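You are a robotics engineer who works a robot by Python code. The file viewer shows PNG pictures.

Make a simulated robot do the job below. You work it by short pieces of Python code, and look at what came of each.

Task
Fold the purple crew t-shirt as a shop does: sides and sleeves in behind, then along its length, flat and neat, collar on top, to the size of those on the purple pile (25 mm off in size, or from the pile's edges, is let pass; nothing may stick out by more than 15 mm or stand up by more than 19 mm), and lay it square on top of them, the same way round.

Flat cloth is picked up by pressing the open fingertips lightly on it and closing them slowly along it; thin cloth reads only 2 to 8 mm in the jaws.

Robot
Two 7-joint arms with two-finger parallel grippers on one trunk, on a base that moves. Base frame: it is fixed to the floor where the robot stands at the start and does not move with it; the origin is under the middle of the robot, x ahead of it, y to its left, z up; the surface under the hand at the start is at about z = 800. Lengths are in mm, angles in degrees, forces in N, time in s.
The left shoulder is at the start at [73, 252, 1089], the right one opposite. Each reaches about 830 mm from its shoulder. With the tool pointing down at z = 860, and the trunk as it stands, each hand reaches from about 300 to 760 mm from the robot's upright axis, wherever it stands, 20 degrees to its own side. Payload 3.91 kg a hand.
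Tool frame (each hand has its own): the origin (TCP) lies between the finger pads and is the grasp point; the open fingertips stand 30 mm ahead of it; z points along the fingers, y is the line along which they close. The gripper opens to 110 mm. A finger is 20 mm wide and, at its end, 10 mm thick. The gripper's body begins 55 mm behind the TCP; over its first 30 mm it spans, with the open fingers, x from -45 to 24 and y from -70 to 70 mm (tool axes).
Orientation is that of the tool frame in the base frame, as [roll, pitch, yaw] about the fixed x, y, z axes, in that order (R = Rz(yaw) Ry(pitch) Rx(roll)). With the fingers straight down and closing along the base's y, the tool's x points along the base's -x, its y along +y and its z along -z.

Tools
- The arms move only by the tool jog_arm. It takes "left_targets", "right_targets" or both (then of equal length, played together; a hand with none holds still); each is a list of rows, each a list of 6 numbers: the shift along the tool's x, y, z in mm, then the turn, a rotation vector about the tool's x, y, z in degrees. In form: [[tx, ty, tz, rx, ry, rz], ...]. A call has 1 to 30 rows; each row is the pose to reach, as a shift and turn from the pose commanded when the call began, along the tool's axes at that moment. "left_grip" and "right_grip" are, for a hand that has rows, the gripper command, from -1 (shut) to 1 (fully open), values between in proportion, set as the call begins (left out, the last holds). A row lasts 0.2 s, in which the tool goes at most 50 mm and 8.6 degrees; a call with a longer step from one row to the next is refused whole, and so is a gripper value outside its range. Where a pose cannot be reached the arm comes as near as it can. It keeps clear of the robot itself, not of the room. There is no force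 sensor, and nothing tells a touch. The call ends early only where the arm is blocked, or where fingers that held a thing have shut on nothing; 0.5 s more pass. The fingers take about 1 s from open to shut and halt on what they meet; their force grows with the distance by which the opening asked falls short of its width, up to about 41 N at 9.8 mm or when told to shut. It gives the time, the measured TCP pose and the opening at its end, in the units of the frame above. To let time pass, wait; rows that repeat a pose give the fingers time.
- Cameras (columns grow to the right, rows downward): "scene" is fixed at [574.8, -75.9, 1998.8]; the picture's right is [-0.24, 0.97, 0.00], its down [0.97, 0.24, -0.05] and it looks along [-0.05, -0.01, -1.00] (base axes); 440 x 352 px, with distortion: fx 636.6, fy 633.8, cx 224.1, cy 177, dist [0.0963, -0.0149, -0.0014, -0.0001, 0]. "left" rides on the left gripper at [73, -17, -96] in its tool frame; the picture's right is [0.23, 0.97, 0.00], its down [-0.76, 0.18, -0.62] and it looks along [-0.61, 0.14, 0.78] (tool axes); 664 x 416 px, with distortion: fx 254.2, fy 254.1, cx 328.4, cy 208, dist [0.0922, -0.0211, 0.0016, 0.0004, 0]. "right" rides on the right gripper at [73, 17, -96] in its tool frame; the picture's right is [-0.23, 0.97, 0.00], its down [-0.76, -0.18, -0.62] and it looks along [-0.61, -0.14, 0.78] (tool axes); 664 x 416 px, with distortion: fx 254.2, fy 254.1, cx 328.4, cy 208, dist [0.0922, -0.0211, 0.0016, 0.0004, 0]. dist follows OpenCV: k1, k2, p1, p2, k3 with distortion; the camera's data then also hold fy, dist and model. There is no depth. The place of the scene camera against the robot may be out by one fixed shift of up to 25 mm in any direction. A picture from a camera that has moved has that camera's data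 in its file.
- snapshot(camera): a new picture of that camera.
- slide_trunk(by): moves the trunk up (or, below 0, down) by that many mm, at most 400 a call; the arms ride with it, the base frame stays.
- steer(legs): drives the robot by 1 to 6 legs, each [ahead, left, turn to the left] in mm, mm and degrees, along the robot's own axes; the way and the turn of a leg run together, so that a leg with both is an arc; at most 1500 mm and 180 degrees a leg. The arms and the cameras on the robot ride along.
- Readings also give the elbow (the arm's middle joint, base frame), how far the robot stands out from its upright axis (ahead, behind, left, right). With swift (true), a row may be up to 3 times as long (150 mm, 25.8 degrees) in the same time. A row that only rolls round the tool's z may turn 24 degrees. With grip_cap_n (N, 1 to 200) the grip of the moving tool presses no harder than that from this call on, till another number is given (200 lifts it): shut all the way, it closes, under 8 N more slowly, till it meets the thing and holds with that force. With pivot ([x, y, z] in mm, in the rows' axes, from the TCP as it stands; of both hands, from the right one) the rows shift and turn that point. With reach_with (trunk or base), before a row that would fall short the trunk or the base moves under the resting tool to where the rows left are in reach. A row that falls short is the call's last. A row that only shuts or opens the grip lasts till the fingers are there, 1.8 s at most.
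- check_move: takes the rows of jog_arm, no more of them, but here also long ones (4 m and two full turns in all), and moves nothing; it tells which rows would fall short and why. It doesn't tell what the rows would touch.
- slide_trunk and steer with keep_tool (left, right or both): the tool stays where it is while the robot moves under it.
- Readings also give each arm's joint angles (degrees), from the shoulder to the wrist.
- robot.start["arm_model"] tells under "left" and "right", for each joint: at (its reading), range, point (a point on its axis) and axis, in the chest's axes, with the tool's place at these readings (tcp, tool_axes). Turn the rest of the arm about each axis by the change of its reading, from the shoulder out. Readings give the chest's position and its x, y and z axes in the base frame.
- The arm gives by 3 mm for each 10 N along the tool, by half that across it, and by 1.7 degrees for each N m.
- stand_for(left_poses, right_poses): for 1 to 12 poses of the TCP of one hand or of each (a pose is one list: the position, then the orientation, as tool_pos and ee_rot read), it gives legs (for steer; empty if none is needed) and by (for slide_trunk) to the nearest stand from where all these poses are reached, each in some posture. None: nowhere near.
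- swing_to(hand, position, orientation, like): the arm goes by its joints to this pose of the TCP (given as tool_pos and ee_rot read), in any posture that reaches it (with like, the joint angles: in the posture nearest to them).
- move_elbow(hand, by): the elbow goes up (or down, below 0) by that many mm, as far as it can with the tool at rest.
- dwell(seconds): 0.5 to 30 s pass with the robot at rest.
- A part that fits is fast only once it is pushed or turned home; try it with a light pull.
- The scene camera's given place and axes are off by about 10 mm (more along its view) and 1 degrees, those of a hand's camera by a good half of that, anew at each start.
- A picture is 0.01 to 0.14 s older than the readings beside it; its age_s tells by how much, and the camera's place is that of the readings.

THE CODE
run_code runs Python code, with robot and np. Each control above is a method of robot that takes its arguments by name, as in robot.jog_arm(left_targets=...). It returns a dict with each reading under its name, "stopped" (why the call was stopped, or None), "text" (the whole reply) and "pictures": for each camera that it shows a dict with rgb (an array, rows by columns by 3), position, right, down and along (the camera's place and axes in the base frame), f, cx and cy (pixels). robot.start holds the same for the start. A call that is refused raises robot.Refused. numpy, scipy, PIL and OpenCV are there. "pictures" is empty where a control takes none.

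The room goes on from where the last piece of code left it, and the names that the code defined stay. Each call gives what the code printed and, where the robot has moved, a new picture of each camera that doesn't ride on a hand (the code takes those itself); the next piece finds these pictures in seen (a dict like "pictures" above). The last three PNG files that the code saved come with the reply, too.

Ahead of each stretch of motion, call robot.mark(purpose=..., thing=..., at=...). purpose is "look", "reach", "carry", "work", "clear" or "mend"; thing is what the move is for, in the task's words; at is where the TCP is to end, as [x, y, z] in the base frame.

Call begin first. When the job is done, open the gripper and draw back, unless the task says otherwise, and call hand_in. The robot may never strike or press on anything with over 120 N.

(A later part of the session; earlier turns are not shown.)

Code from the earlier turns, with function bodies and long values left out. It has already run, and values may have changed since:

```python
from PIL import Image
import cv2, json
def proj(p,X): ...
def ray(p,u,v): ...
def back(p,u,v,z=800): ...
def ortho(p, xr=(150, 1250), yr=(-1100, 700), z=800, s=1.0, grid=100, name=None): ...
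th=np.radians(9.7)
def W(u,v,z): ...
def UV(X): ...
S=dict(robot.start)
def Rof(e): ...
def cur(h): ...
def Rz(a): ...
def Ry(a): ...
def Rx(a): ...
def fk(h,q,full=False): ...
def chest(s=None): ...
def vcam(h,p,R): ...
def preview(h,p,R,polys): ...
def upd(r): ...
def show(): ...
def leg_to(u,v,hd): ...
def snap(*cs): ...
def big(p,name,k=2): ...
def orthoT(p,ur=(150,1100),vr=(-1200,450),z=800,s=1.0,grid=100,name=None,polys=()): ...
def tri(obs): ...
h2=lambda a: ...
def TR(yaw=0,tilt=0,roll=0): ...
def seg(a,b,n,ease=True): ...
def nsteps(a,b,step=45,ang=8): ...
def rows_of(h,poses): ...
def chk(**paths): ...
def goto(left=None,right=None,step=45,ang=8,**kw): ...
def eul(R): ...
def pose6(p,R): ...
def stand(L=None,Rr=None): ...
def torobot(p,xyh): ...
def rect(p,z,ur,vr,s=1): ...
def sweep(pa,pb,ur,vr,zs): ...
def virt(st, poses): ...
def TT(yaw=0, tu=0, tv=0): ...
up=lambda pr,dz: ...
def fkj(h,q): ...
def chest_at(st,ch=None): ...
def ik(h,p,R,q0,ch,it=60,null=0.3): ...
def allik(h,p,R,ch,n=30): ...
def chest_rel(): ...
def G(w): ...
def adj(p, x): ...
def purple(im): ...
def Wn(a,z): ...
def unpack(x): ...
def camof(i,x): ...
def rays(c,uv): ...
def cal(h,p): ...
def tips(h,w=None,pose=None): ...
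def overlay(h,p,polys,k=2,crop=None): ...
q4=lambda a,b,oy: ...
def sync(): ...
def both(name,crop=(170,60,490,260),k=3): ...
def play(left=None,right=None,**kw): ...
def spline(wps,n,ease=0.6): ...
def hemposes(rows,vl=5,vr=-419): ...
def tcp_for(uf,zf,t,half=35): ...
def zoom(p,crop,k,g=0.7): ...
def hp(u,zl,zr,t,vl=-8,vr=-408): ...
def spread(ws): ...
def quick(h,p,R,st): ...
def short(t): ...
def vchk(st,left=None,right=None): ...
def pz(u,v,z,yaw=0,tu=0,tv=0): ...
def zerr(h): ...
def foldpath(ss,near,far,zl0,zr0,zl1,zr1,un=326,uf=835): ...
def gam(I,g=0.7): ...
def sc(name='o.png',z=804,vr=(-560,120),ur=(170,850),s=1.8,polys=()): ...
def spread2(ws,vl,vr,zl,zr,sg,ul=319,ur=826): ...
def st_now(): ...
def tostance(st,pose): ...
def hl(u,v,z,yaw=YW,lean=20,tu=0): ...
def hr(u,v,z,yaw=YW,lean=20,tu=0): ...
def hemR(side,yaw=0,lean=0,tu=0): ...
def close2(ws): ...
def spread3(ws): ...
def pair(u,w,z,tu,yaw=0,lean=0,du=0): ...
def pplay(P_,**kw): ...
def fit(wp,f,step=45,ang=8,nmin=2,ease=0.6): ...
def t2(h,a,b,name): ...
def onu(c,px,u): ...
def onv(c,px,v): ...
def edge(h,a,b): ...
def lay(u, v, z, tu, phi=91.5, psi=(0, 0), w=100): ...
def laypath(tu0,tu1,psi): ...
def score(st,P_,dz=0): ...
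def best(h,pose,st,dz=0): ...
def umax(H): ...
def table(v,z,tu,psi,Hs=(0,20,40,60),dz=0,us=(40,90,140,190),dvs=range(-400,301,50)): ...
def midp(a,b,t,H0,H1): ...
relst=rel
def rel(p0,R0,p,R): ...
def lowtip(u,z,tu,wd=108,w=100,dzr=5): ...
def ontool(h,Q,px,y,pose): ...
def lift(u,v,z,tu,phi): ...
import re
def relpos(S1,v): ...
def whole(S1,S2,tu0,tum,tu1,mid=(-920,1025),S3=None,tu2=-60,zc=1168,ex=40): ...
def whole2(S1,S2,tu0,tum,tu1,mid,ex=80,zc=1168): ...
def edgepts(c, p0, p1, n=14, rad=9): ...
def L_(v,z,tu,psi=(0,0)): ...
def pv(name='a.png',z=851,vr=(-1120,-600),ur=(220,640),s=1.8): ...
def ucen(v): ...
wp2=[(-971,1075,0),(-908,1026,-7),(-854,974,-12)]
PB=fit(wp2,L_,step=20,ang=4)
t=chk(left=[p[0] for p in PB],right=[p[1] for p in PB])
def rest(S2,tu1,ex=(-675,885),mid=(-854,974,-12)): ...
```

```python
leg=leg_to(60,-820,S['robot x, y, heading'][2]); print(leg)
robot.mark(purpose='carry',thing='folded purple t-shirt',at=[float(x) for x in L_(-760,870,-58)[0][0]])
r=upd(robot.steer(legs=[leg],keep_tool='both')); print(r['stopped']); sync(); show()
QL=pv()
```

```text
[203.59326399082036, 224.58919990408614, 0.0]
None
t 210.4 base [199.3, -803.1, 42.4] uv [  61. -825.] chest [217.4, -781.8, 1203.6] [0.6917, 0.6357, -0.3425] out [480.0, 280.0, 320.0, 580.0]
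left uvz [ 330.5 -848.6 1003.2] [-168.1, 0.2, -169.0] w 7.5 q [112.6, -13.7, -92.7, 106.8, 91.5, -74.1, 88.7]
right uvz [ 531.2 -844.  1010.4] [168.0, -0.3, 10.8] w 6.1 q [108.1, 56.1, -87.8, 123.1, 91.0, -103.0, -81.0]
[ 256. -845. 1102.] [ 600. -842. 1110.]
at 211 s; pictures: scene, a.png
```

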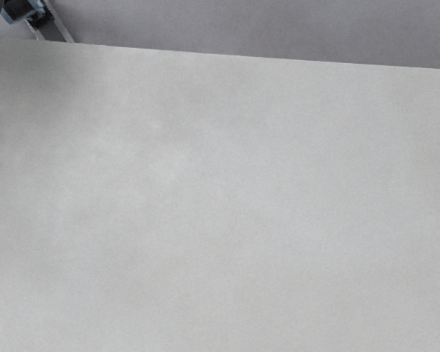

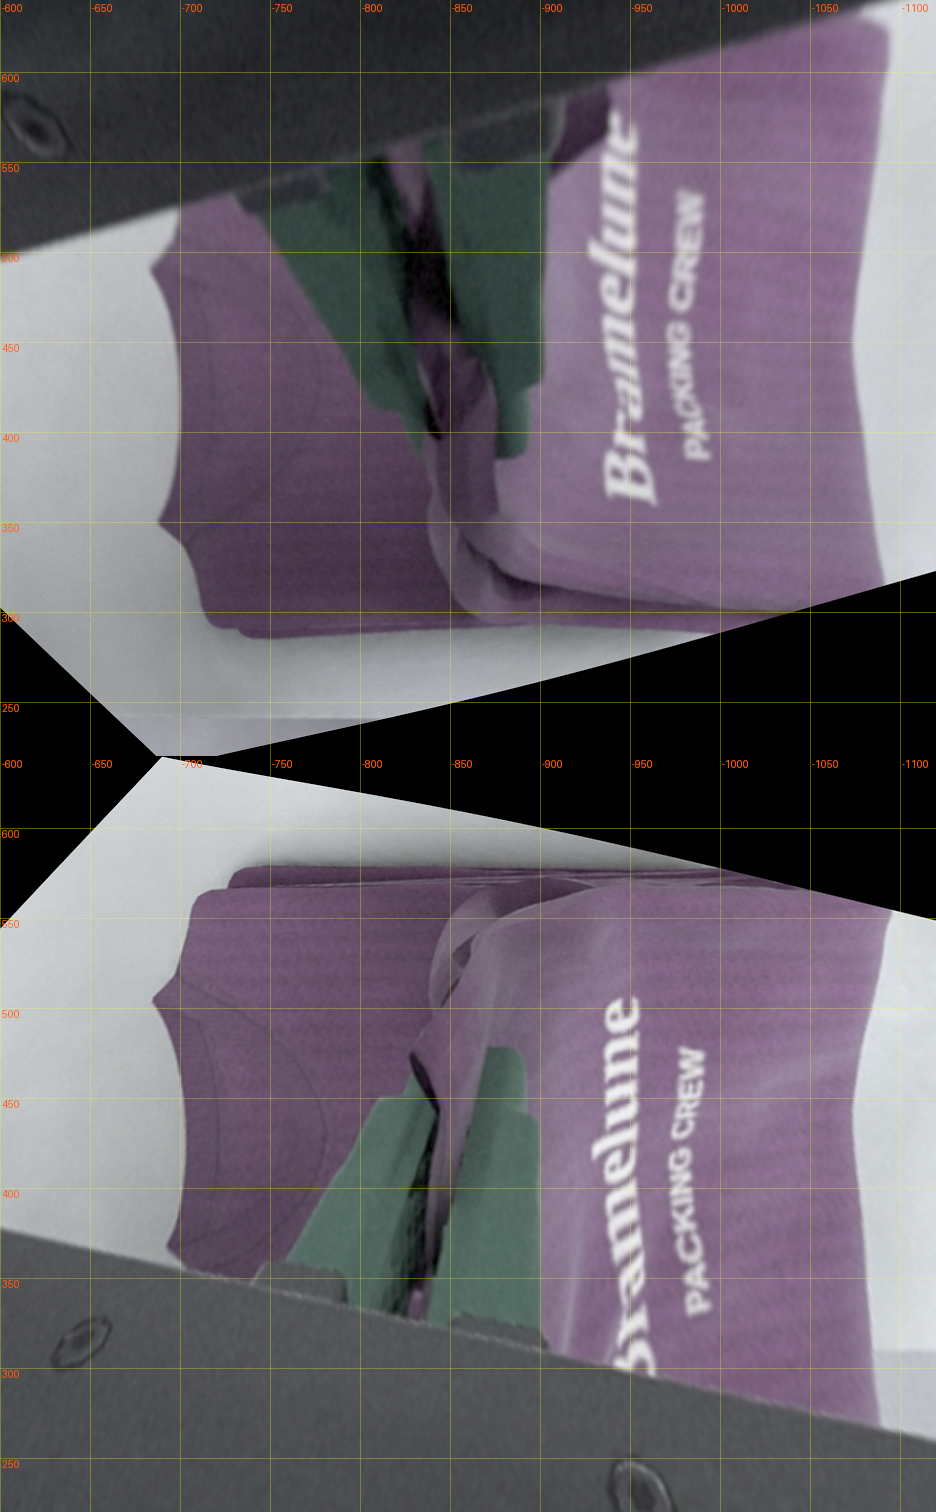

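```python
wp2=[(-852,974,-12),(-806,960,-28),(-774,925,-45)]
PB=fit(wp2,L_,step=16,ang=4.5); print(len(PB))
t=chk(left=[p[0] for p in PB],right=[p[1] for p in PB]); print(t)
if t.startswith('every'):
    pplay(PB)
    QM=pv()
    both('b.png',crop=(0,0,664,300),k=2); show()
```

```text
10
every row is in reach
left at [ 332.1 -754.6  946.2] err [-0.7 -0.3 -0. ] 0.4 w 7.5
right at [ 532.5 -751.6  953.8] err [-0.3 -0.3  0.6] 0.4 w 6.1
[ 257. -698. 1026.] [ 601. -695. 1036.]
t 213.1 base [199.3, -803.0, 42.4] uv [  61. -825.] chest [216.9, -781.9, 1204.0] [0.6921, 0.636, -0.3413] out [570.0, 280.0, 380.0, 400.0]
left uvz [ 332.1 -754.6  946.2] [-135.0, 0.2, -169.1] w 7.5 q [90.1, 18.9, -92.0, 116.7, 90.9, -50.5, 58.6]
right uvz [ 532.5 -751.6  953.8] [135.2, 0.1, 10.9] w 6.1 q [117.7, 17.1, -120.2, 88.2, 105.6, -107.0, -82.1]
at 214 s; pictures: scene, a.png, b.png
```

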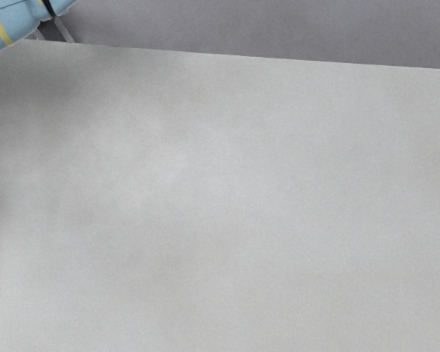

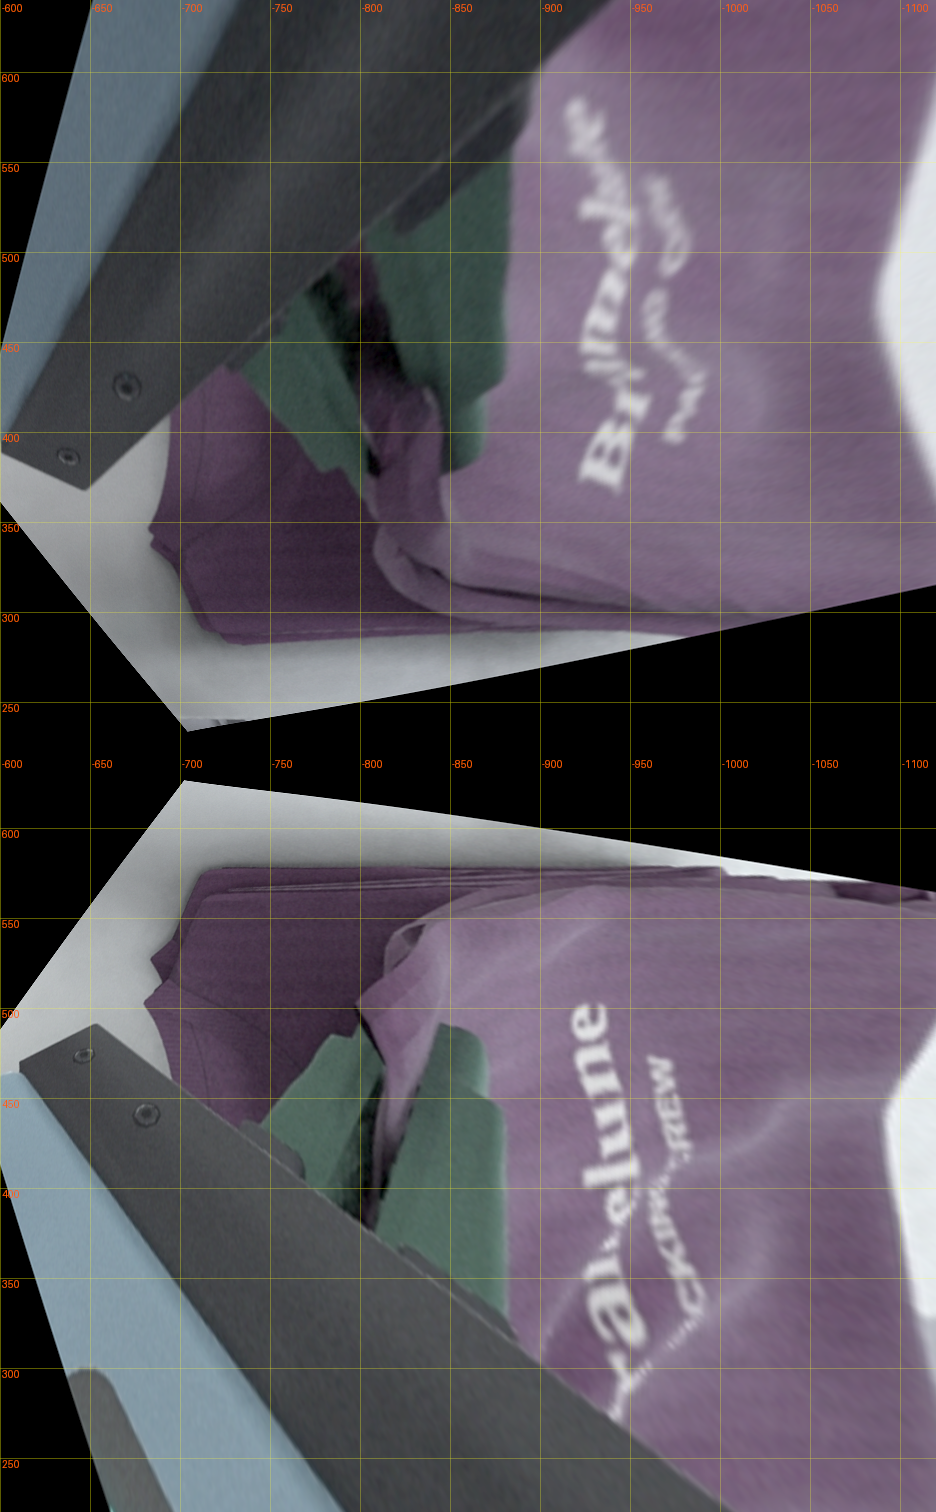

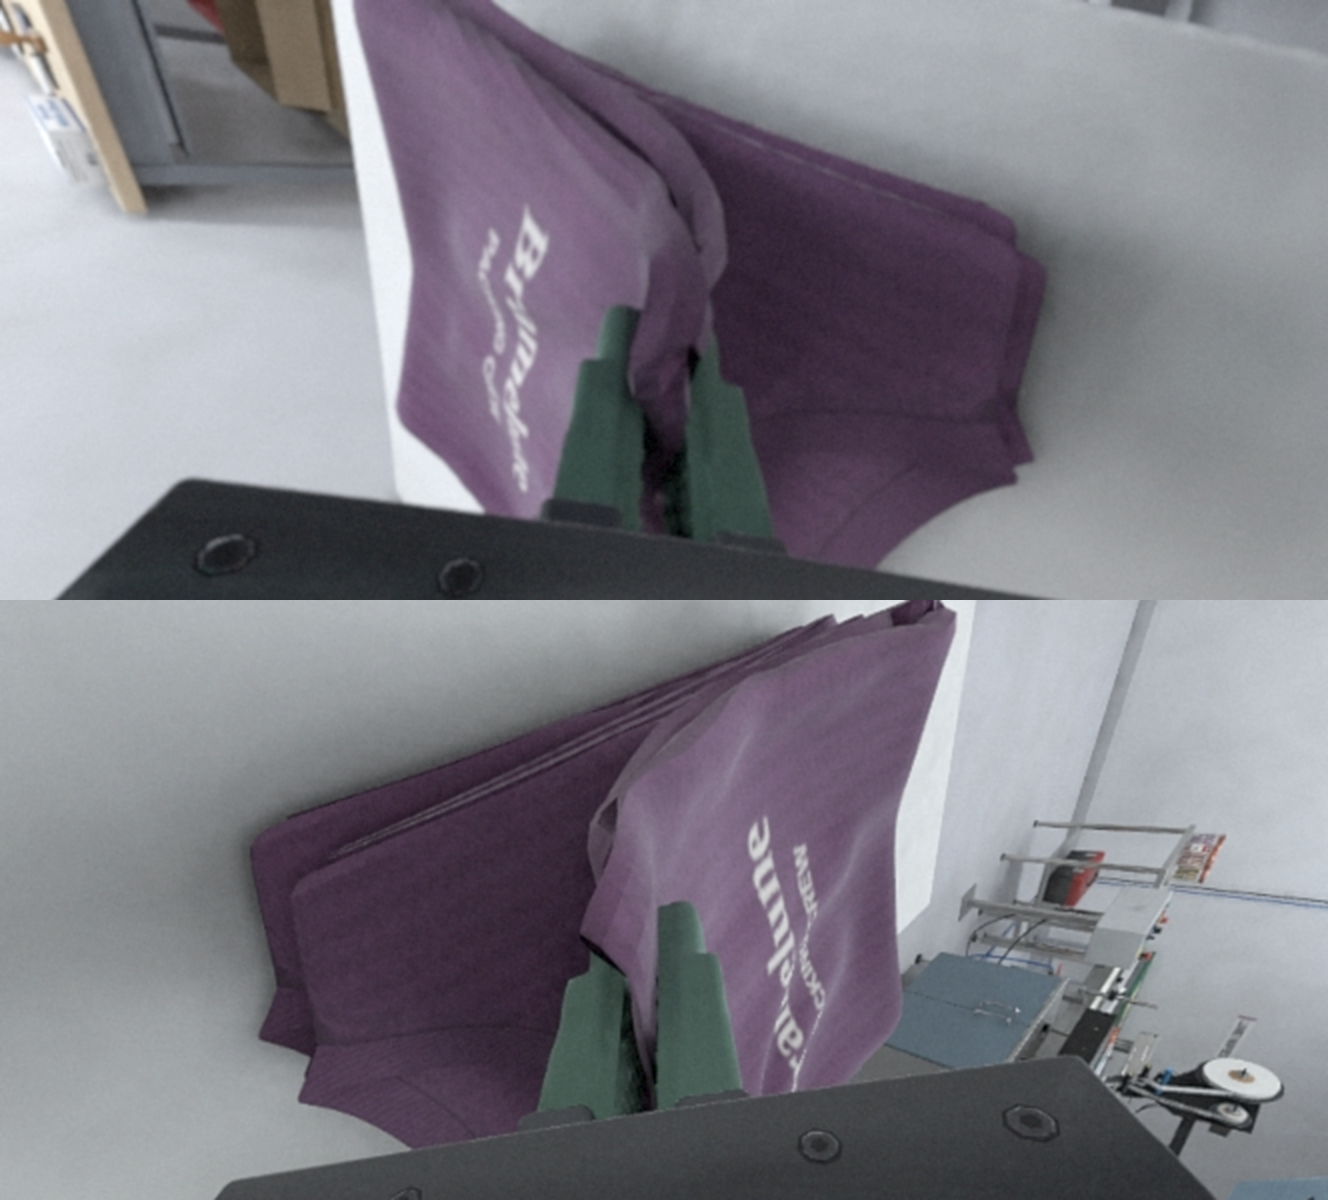

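```python
cl=cal('left',QM['left']); cr=cal('right',QM['right'])
a=Image.fromarray(QM['left']['rgb']).crop((160,0,340,260)).resize((720,1040),Image.LANCZOS)
b=Image.fromarray(QM['right']['rgb']).crop((330,0,510,260)).resize((720,1040),Image.LANCZOS)
gam(Image.fromarray(np.hstack([np.array(a),np.array(b)]))).save('a.png')
for nm,l,r_ in[('far corner',(199,204),(478,7)),('near corner',(177,3),(450,210)),('e',(262,243),(378,112))]:
    X,e=tri([(cl,*l),(cr,*r_)]); print(nm,UV(X).round(1),e)
for px in[(478,7),(470,1),(452,3),(431,8),(416,9)]: print(px,onu(cr,px,565),onu(cr,px,572))
for px in[(206,137)]: print(px,onu(cl,px,435))
print(onu(cr,(448,125),435))
```

```text
far corner [  564.5 -1031.4   898. ] [2.2, 3.8]
near corner [  305.7 -1025.9   896.7] [2.0, 1.1]
e [ 520.4 -879.6  885.6] [2.7, 3.9]
(478, 7) [  565.  -1028.    902.7] [ 572.  -963.9  928.3]
(470, 1) [  565.  -1093.9   866.5] [  572.  -1017.1   899.1]
(452, 3) [  565.  -1116.8   834.6] [  572.  -1035.7   873.3]
(431, 8) [  565.  -1114.3   807.6] [  572.  -1033.6   851.5]
(416, 9) [  565.  -1146.9   765.7] [  572.  -1060.    817.8]
(206, 137) [  435.  -1006.6   887.6]
[  435.  -1051.5   873.7]
at 214 s; pictures: a.png
```

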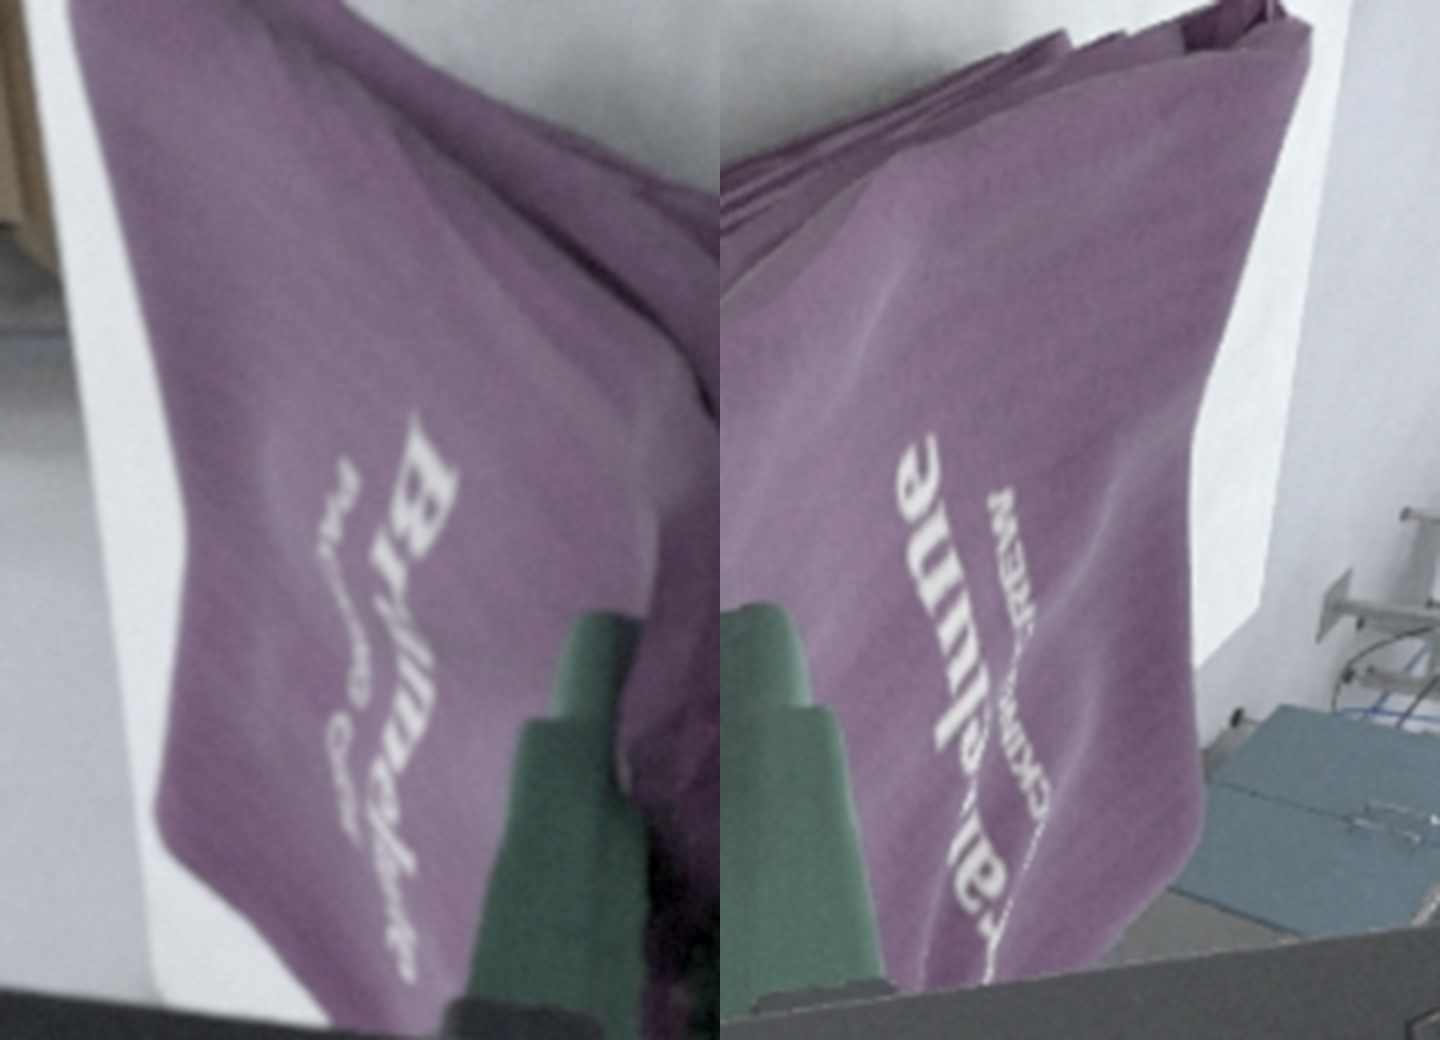

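```python
wp2=[(-774,925,-45),(-765,895,-53),(-761,869,-59)]
PB=fit(wp2,L_,step=12,ang=4); print(len(PB))
def Lw(v,z,tu,wd):
    # keep the lower finger where it is at 7 mm opening while the jaws stand at wd
    a=np.radians(-tu); s=(wd-7)/2
    return L_(v-s*np.cos(a),z+s*np.sin(a),tu)
EX=[Lw(-761,869,-59,26)]+fit([(-761,869,-59,26),(-715,871,-57,26),(-672,880,-50,26)],Lw,step=14)
P_=PB+EX
t=chk(left=[p[0] for p in P_],right=[p[1] for p in P_]); print(t)
if t.startswith('every'):
    pplay(PB)
    QN=both('b.png',crop=(0,0,664,300),k=2); show()
```

```text
7
every row is in reach
left at [ 332.6 -737.   885.9] err [ 0.1 -0.1  1.4] 0.5 w 7.8
right at [ 531.9 -733.7  891.9] err [-0.6  0.   0.4] 0.1 w 6.5
t 215.6 base [199.3, -803.0, 42.4] uv [  61. -825.] chest [216.7, -781.8, 1203.9] [0.6921, 0.636, -0.3413] out [590.0, 280.0, 420.0, 340.0]
left uvz [ 332.6 -737.   885.9] [-120.5, 0.2, -169.4] w 7.8 q [75.2, 24.6, -89.3, 107.6, 104.3, -44.9, 29.4]
right uvz [ 531.9 -733.7  891.9] [121.1, -0.1, 10.6] w 6.5 q [106.2, 4.5, -125.4, 67.1, 103.6, -114.7, -87.9]
at 216 s; pictures: scene, b.png
```

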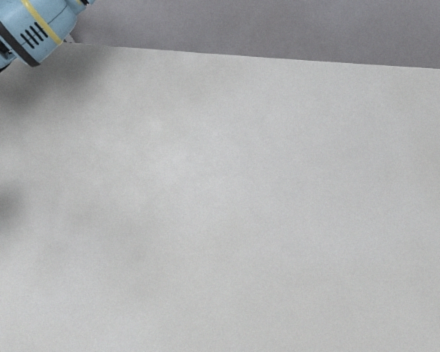

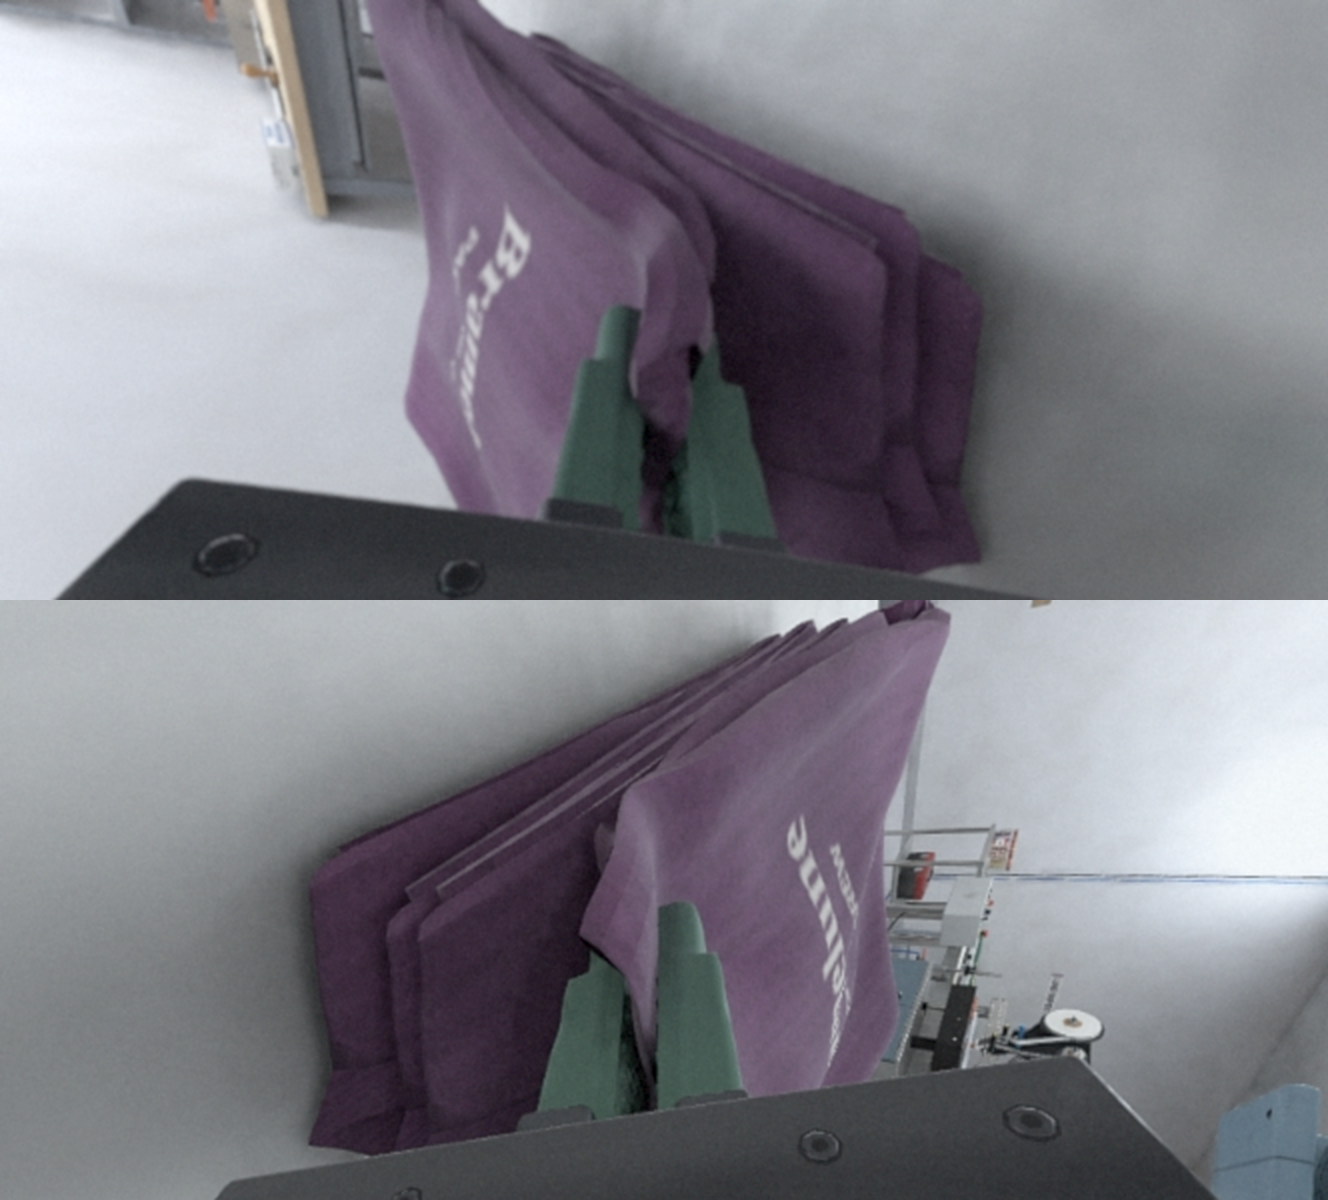

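```python
EX=[Lw(-761,871,-59,22),Lw(-761,871,-59,26),Lw(-759,871,-59,26)]+fit([(-759,871,-59,26),(-715,873,-57,26),(-672,882,-50,26)],Lw,step=14)
t=chk(left=[p[0] for p in EX],right=[p[1] for p in EX]); print(t,len(EX))
if t.startswith('every'):
    robot.mark(purpose='clear',thing='folded purple t-shirt',at=[float(x) for x in EX[-1][0][0]])
    pplay(EX,left_grip=G(26),right_grip=G(26))
    QO=both('b.png',crop=(0,0,664,300),k=2); show()
```

```text
every row is in reach 11
left at [ 330.7 -656.9  908.8] err [-0.3 -0.2  0.2] 0.4 w 25.8
right at [ 530.6 -653.4  915.2] err [-0.4  0.1 -0.4] 0.1 w 26.2
t 219.7 base [199.3, -803.0, 42.4] uv [  61. -825.] chest [216.9, -781.8, 1204.1] [0.6922, 0.6361, -0.341] out [630.0, 280.0, 470.0, 310.0]
left uvz [ 330.7 -656.9  908.8] [-130.1, -0.2, -169.7] w 25.8 q [82.3, 33.1, -87.4, 111.4, 104.8, -54.1, 31.5]
right uvz [ 530.6 -653.4  915.2] [130.0, 0.0, 10.5] w 26.2 q [107.3, -5.1, -122.5, 51.8, 105.1, -113.3, -94.7]
at 220 s; pictures: scene, b.png
```

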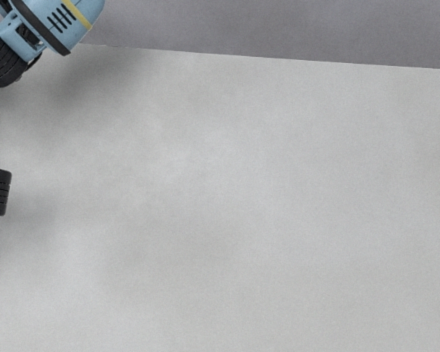

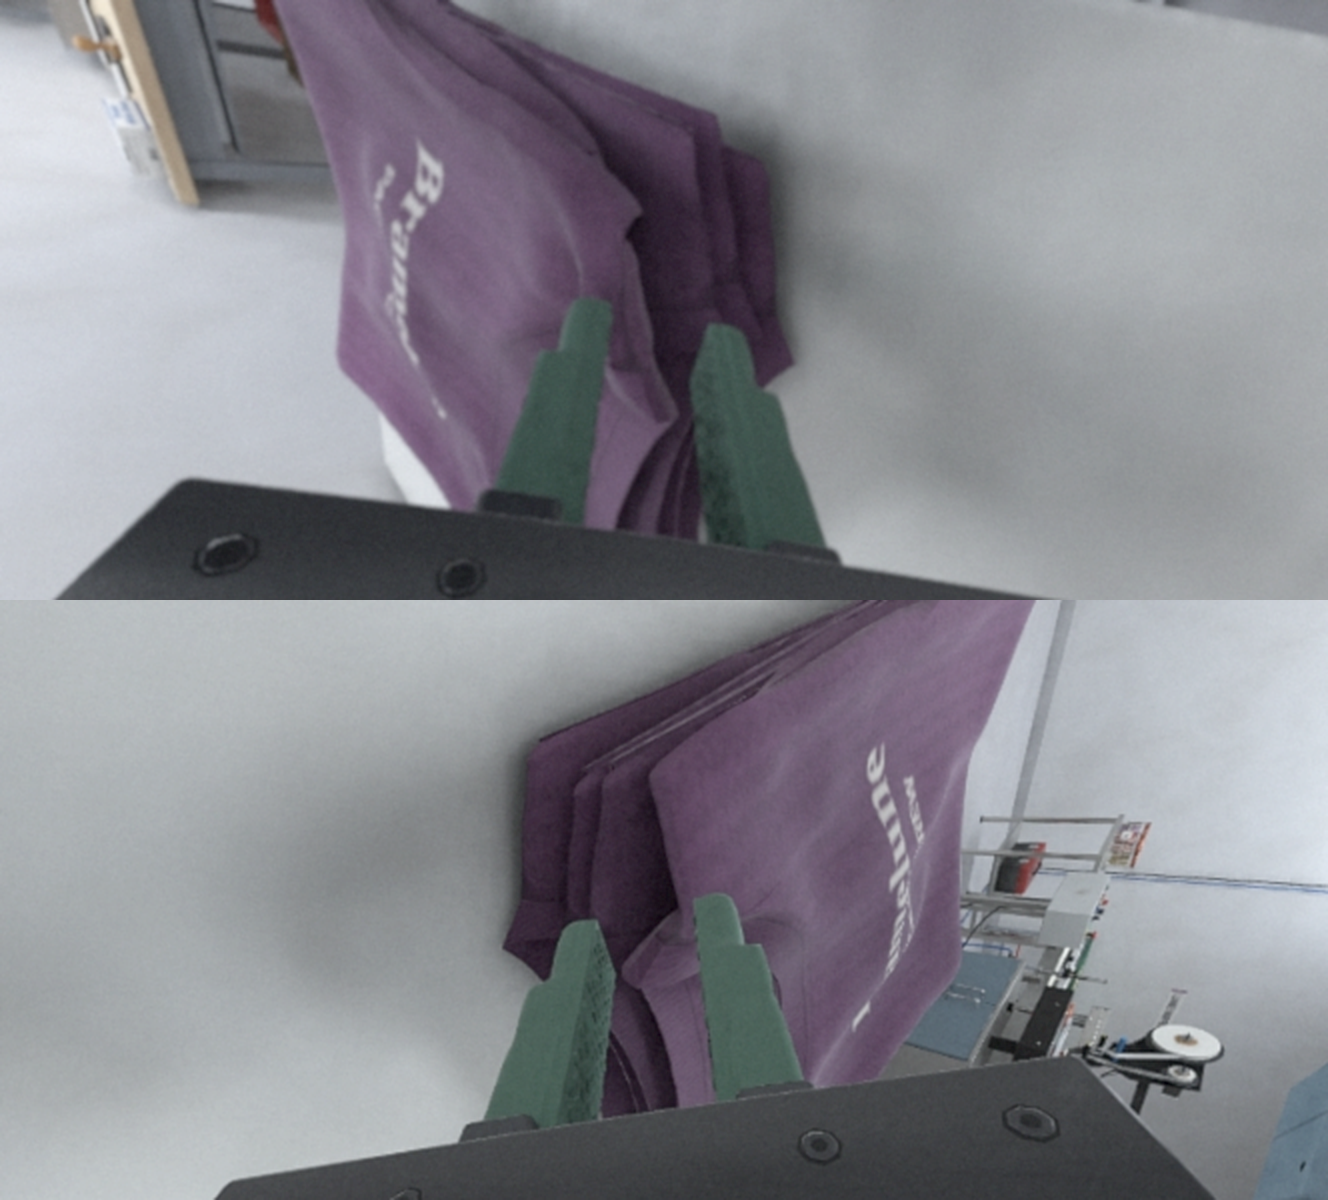

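```python
a=np.radians(50); s=9.5
st0=(-672-s*np.cos(a),882+s*np.sin(a),-50)
for end in[(-850,1060,-8),(-830,1050,-10),(-810,1040,-10),(-800,1020,-12)]:
    PB=fit([st0,(-690,945,-38),((end[0]-690)/2,end[1]-35,-22),end],L_,step=35,ang=7)
    t=short(chk(left=[p[0] for p in PB],right=[p[1] for p in PB])); print(end,t,len(PB))
    if t=='ok': break
if t=='ok':
    robot.mark(purpose='reach',thing='fold of the purple t-shirt',at=[float(x) for x in PB[-1][0][0]])
    pplay(PB)
    QP=pv(z=868)
    both('b.png',crop=(0,0,664,300),k=2); show()
```

```text
(-850, 1060, -8) left: row 10, 11 (row 10: the arm would meet the robot's body; short by 19.0 mm and 3.0 degrees 11
(-830, 1050, -10) left: row 10 (row 10: the arm would meet the robot's body; short by 11.0 mm and 2.0 degrees 10
(-810, 1040, -10) ok 10
left at [ 333.3 -807.  1069.5] err [-0.4 -0.6 -0. ] 0.4 w 25.8
right at [ 533.1 -803.7 1076.3] err [-0.6 -0.5 -0.2] 0.2 w 26.2
[ 259. -806. 1168.] [ 602. -806. 1176.]
t 222.1 base [199.3, -803.0, 42.4] uv [  61. -825.] chest [216.9, -782.1, 1204.3] [0.6923, 0.6363, -0.3404] out [500.0, 280.0, 310.0, 550.0]
left uvz [ 333.3 -807.  1069.5] [-170.0, 0.3, -169.1] w 25.8 q [120.1, -7.2, -86.3, 109.3, 100.9, -78.9, 84.9]
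right uvz [ 533.1 -803.7 1076.3] [170.1, -0.1, 10.8] w 26.2 q [134.1, 48.2, -107.3, 117.0, 105.9, -93.7, -82.7]
at 222 s; pictures: scene, a.png, b.png
```

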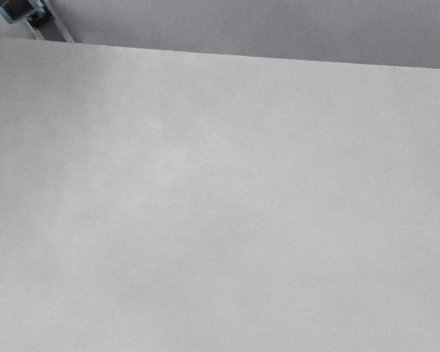

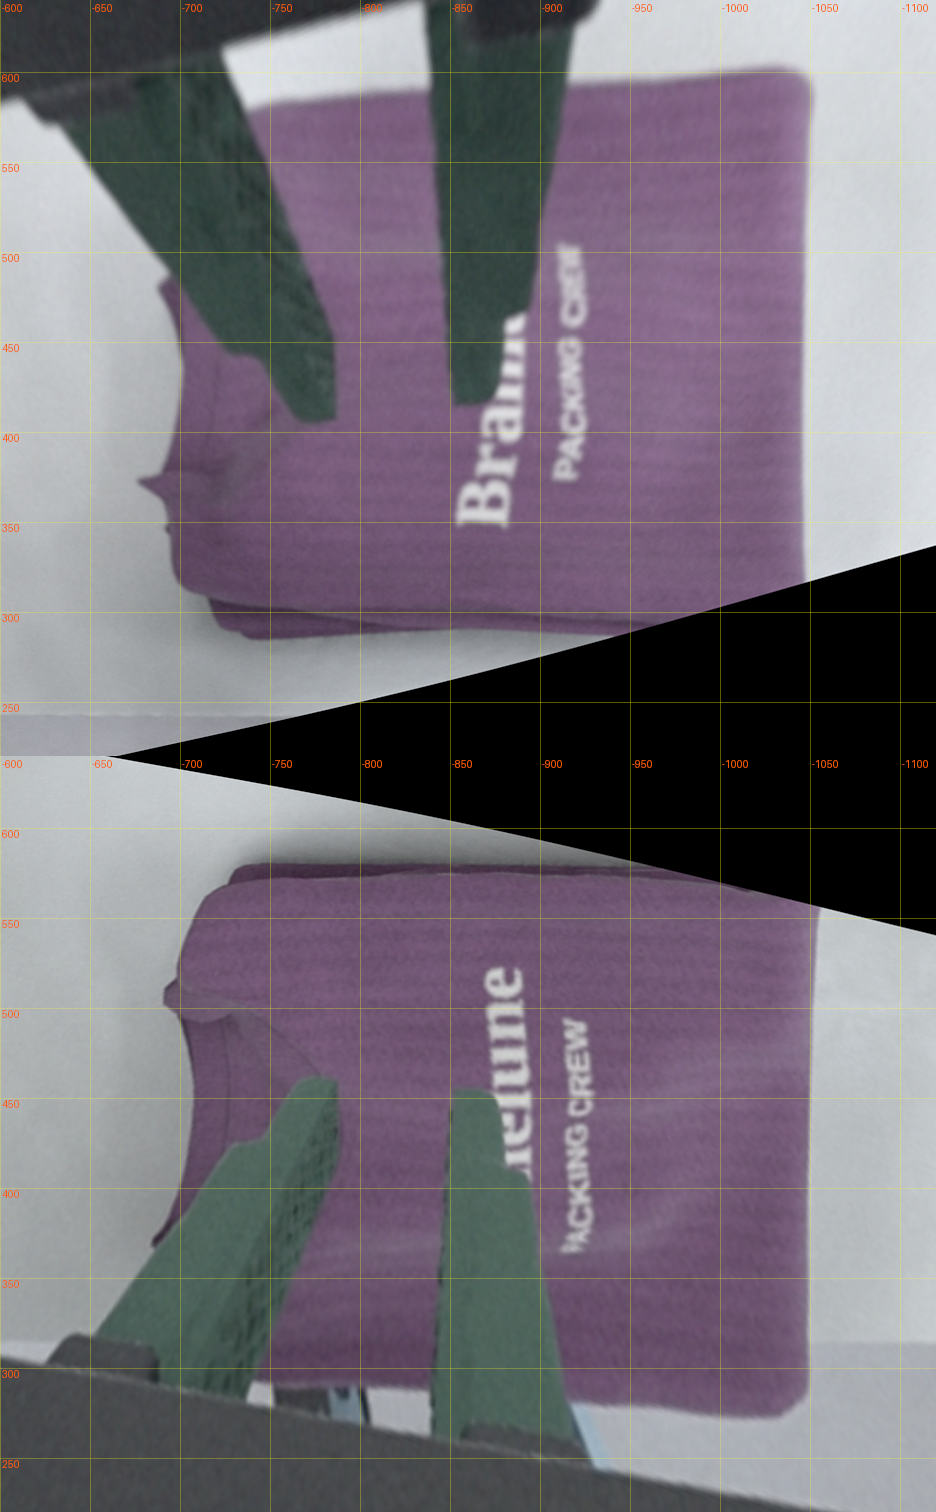

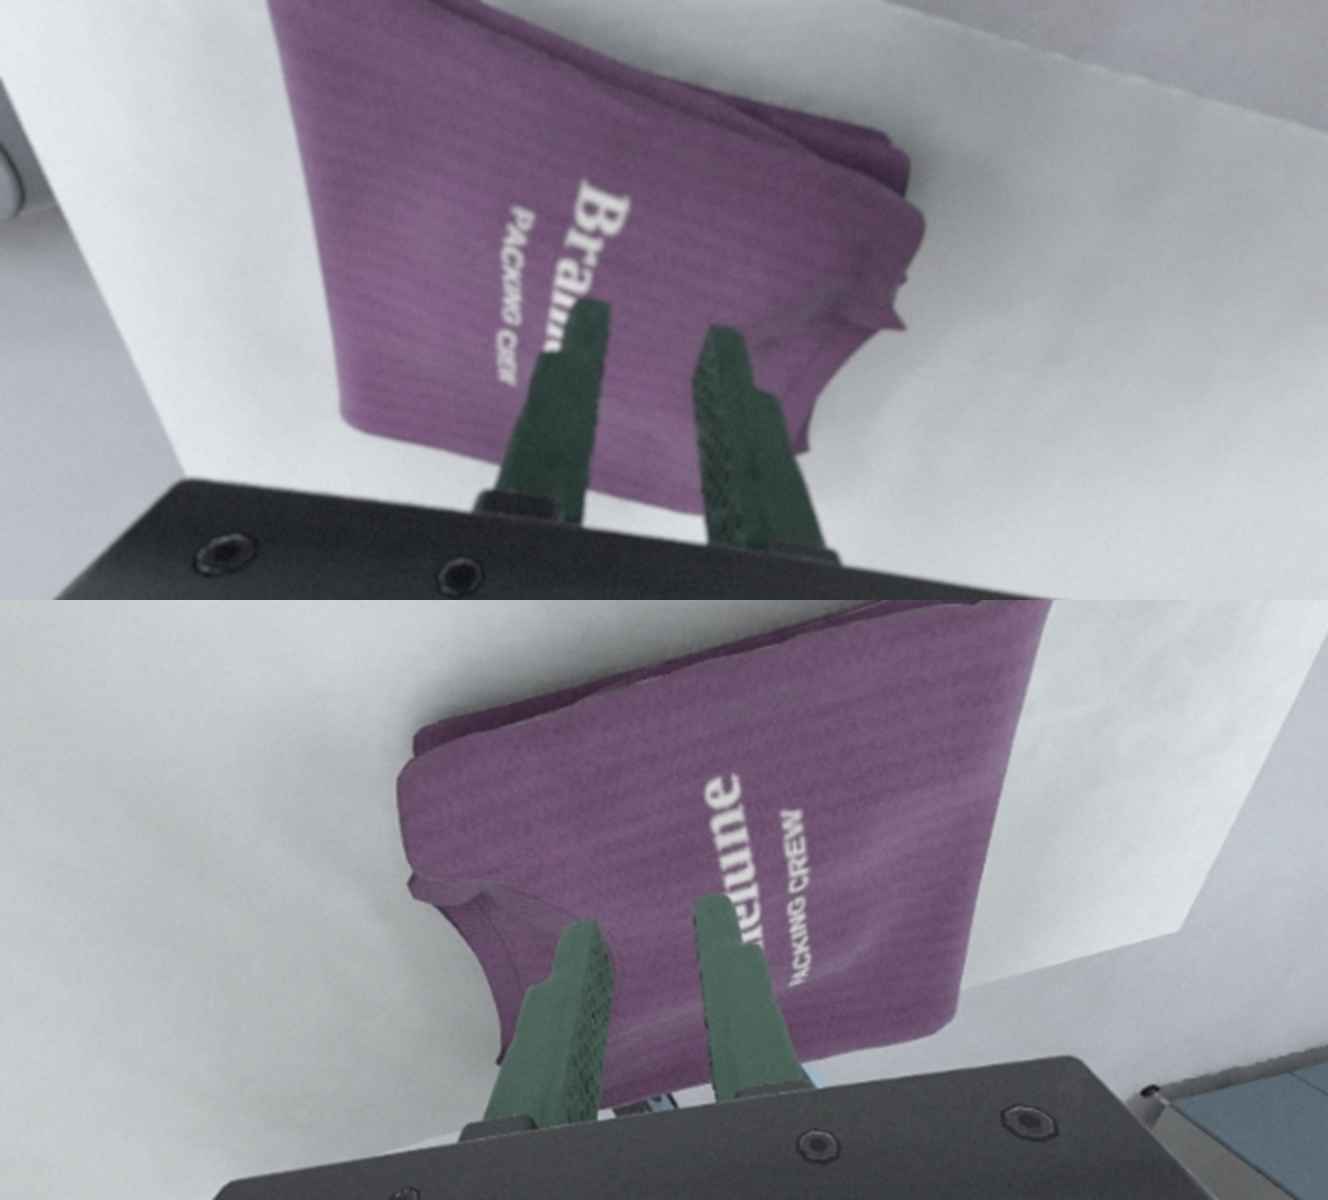

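```python
V={'Ol':cal('left',QO['left']),'Or':cal('right',QO['right']),'Pl':cal('left',QP['left']),'Pr':cal('right',QP['right'])}
for k in V: print(k,UV(V[k]['position']).round())
def outline(c):
    im=cv2.GaussianBlur(c['rgb'].astype(np.float32),(0,0),0.7); r,g,b=im[...,0],im[...,1],im[...,2]
    return ((r+b)/2-g)/(g+20)
def carve(views,us,vs,zs,thr=0.13):
    U,Vv=np.meshgrid(us,vs,indexing='ij'); top=np.full(U.shape,zs[0],float); alive=np.ones(U.shape,bool)
    M=[]
    for c in views:
        m=outline(c); im=c['rgb'].astype(float); gr=(im[...,1]-im[...,0]>10)|(im.mean(2)<85)|(im[...,2]-im[...,0]>22)
        M.append(((m>thr)|gr).astype(np.float32))
    for z in zs:
        X=np.stack([U*np.cos(th)-Vv*np.sin(th),U*np.sin(th)+Vv*np.cos(th),np.full_like(U,z)],-1)
        for c,m in zip(views,M):
            uv=proj(c,X).astype(np.float32)
            alive&=cv2.remap(m,uv[...,0],uv[...,1],cv2.INTER_LINEAR,borderValue=1)>0.5
        top[alive]=z
    return top
us=np.arange(580,280,-15.); vs=np.arange(-680,-1060,-20.)
T=carve(list(V.values()),us,vs,np.arange(850,930,1.))
np.set_printoptions(linewidth=200)
print('    ',' '.join('%4d'%-v for v in vs))
for u,row in zip(us,T): print('%4d'%u,' '.join('%4d'%(x-851) for x in row))
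a=Image.fromarray(QO['left']['rgb']).crop((120,0,420,280)).resize((900,840),Image.LANCZOS)
b=Image.fromarray(QO['right']['rgb']).crop((235,0,535,280)).resize((900,840),Image.LANCZOS)
Image.fromarray((255*(np.hstack([np.array(a),np.array(b)])/255.)**0.65).astype(np.uint8)).save('a.png')
a=Image.fromarray(QP['left']['rgb']).crop((340,50,490,240)).resize((750,950),Image.LANCZOS)
b=Image.fromarray(QP['right']['rgb']).crop((170,50,320,240)).resize((750,950),Image.LANCZOS)
Image.fromarray((255*(np.hstack([np.array(a),np.array(b)])/255.)**0.65).astype(np.uint8)).save('c.png')
```

```text
Ol [ 256. -593.  984.]
Or [ 599. -591.  993.]
Pl [ 259. -806. 1168.]
Pr [ 602. -806. 1176.]
      680  700  720  740  760  780  800  820  840  860  880  900  920  940  960  980 1000 1020 1040
 580   -1   -1   -1   -1   18   21   23   24   29   28   28   30   28   30   29   33   34   36   27
 565   -1   -1   37   28   32   35   37   38   33   33   34   36   -1   -1   40   44   48   46   27
 550   -1   -1   70   54   46   48   50   18   37   38   40   41    6   44   48   -1   -1   -1   27
 535   -1   13   78   78   59   62   54   42   43   45   46   11   49   52    3    2   -1   -1   -1
 520   -1   24   78   78   72   71   47   47   37   28    9   54   56   10    9    3   -1   -1   -1
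 505   -1   35   72   29   78   74   52   53   42   24   -1   12   -1   15    9    6   -1   -1   24
 490   -1   18   63   38   15   57   57   59   31   38   -1   15   -1   -1   -1    4   -1   -1   24
 475   -1    8   56   78   23   62   64   61   38   44   10   21   -1   -1   -1    1   -1   -1   23
 460   -1    2   61   75   67    9   67   45   54   39   -1   30   -1    6   -1    2   -1   29   22
 445   -1   -1   69   48   68   74   -1   60   47   43   -1   30   -1   13    4   -1   -1   -1   -1
 430   -1    0   78   51   78   57   78   54   50   45   -1   28   -1   13    6   -1   -1   -1   -1
 415   -1    7   78   78   65   78   53   57   51   44   -1   30   -1   12   -1   -1   -1   -1   -1
 400   -1   24   70   78   78   78   63   46   49   42    7   -1   -1    0   -1    0   -1   -1   -1
 385   -1   32   74   78   78   27   63   40   38   40   -1   15   -1   -1    9    6   -1   -1   23
 370   -1   41   78   78   77   37   62   54   32   -1   -1    5   -1   -1   13    8   -1   -1   23
 355   -1   66   78   78   77   69   61   49   33   -1   -1    8   -1   17   11    6    0   -1   23
 340   -1   39   78   78   67   65   54    3   29   27   17   17   57   15   10    4   -1   -1   -1
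 325   -1   30   78   78   69   55   46   13   78   71   68   10   51   53    7    3   -1   -1   -1
 310   -1   -1   78   71   65   78   78   38   78   78   77    5    3   46   48    0   -1   -1   -1
 295   -1   -1   25   25   78   78   78   23    4   78   78   40   -1   -1   34   35   -1   37   26
at 222 s; pictures: a.png, c.png
```

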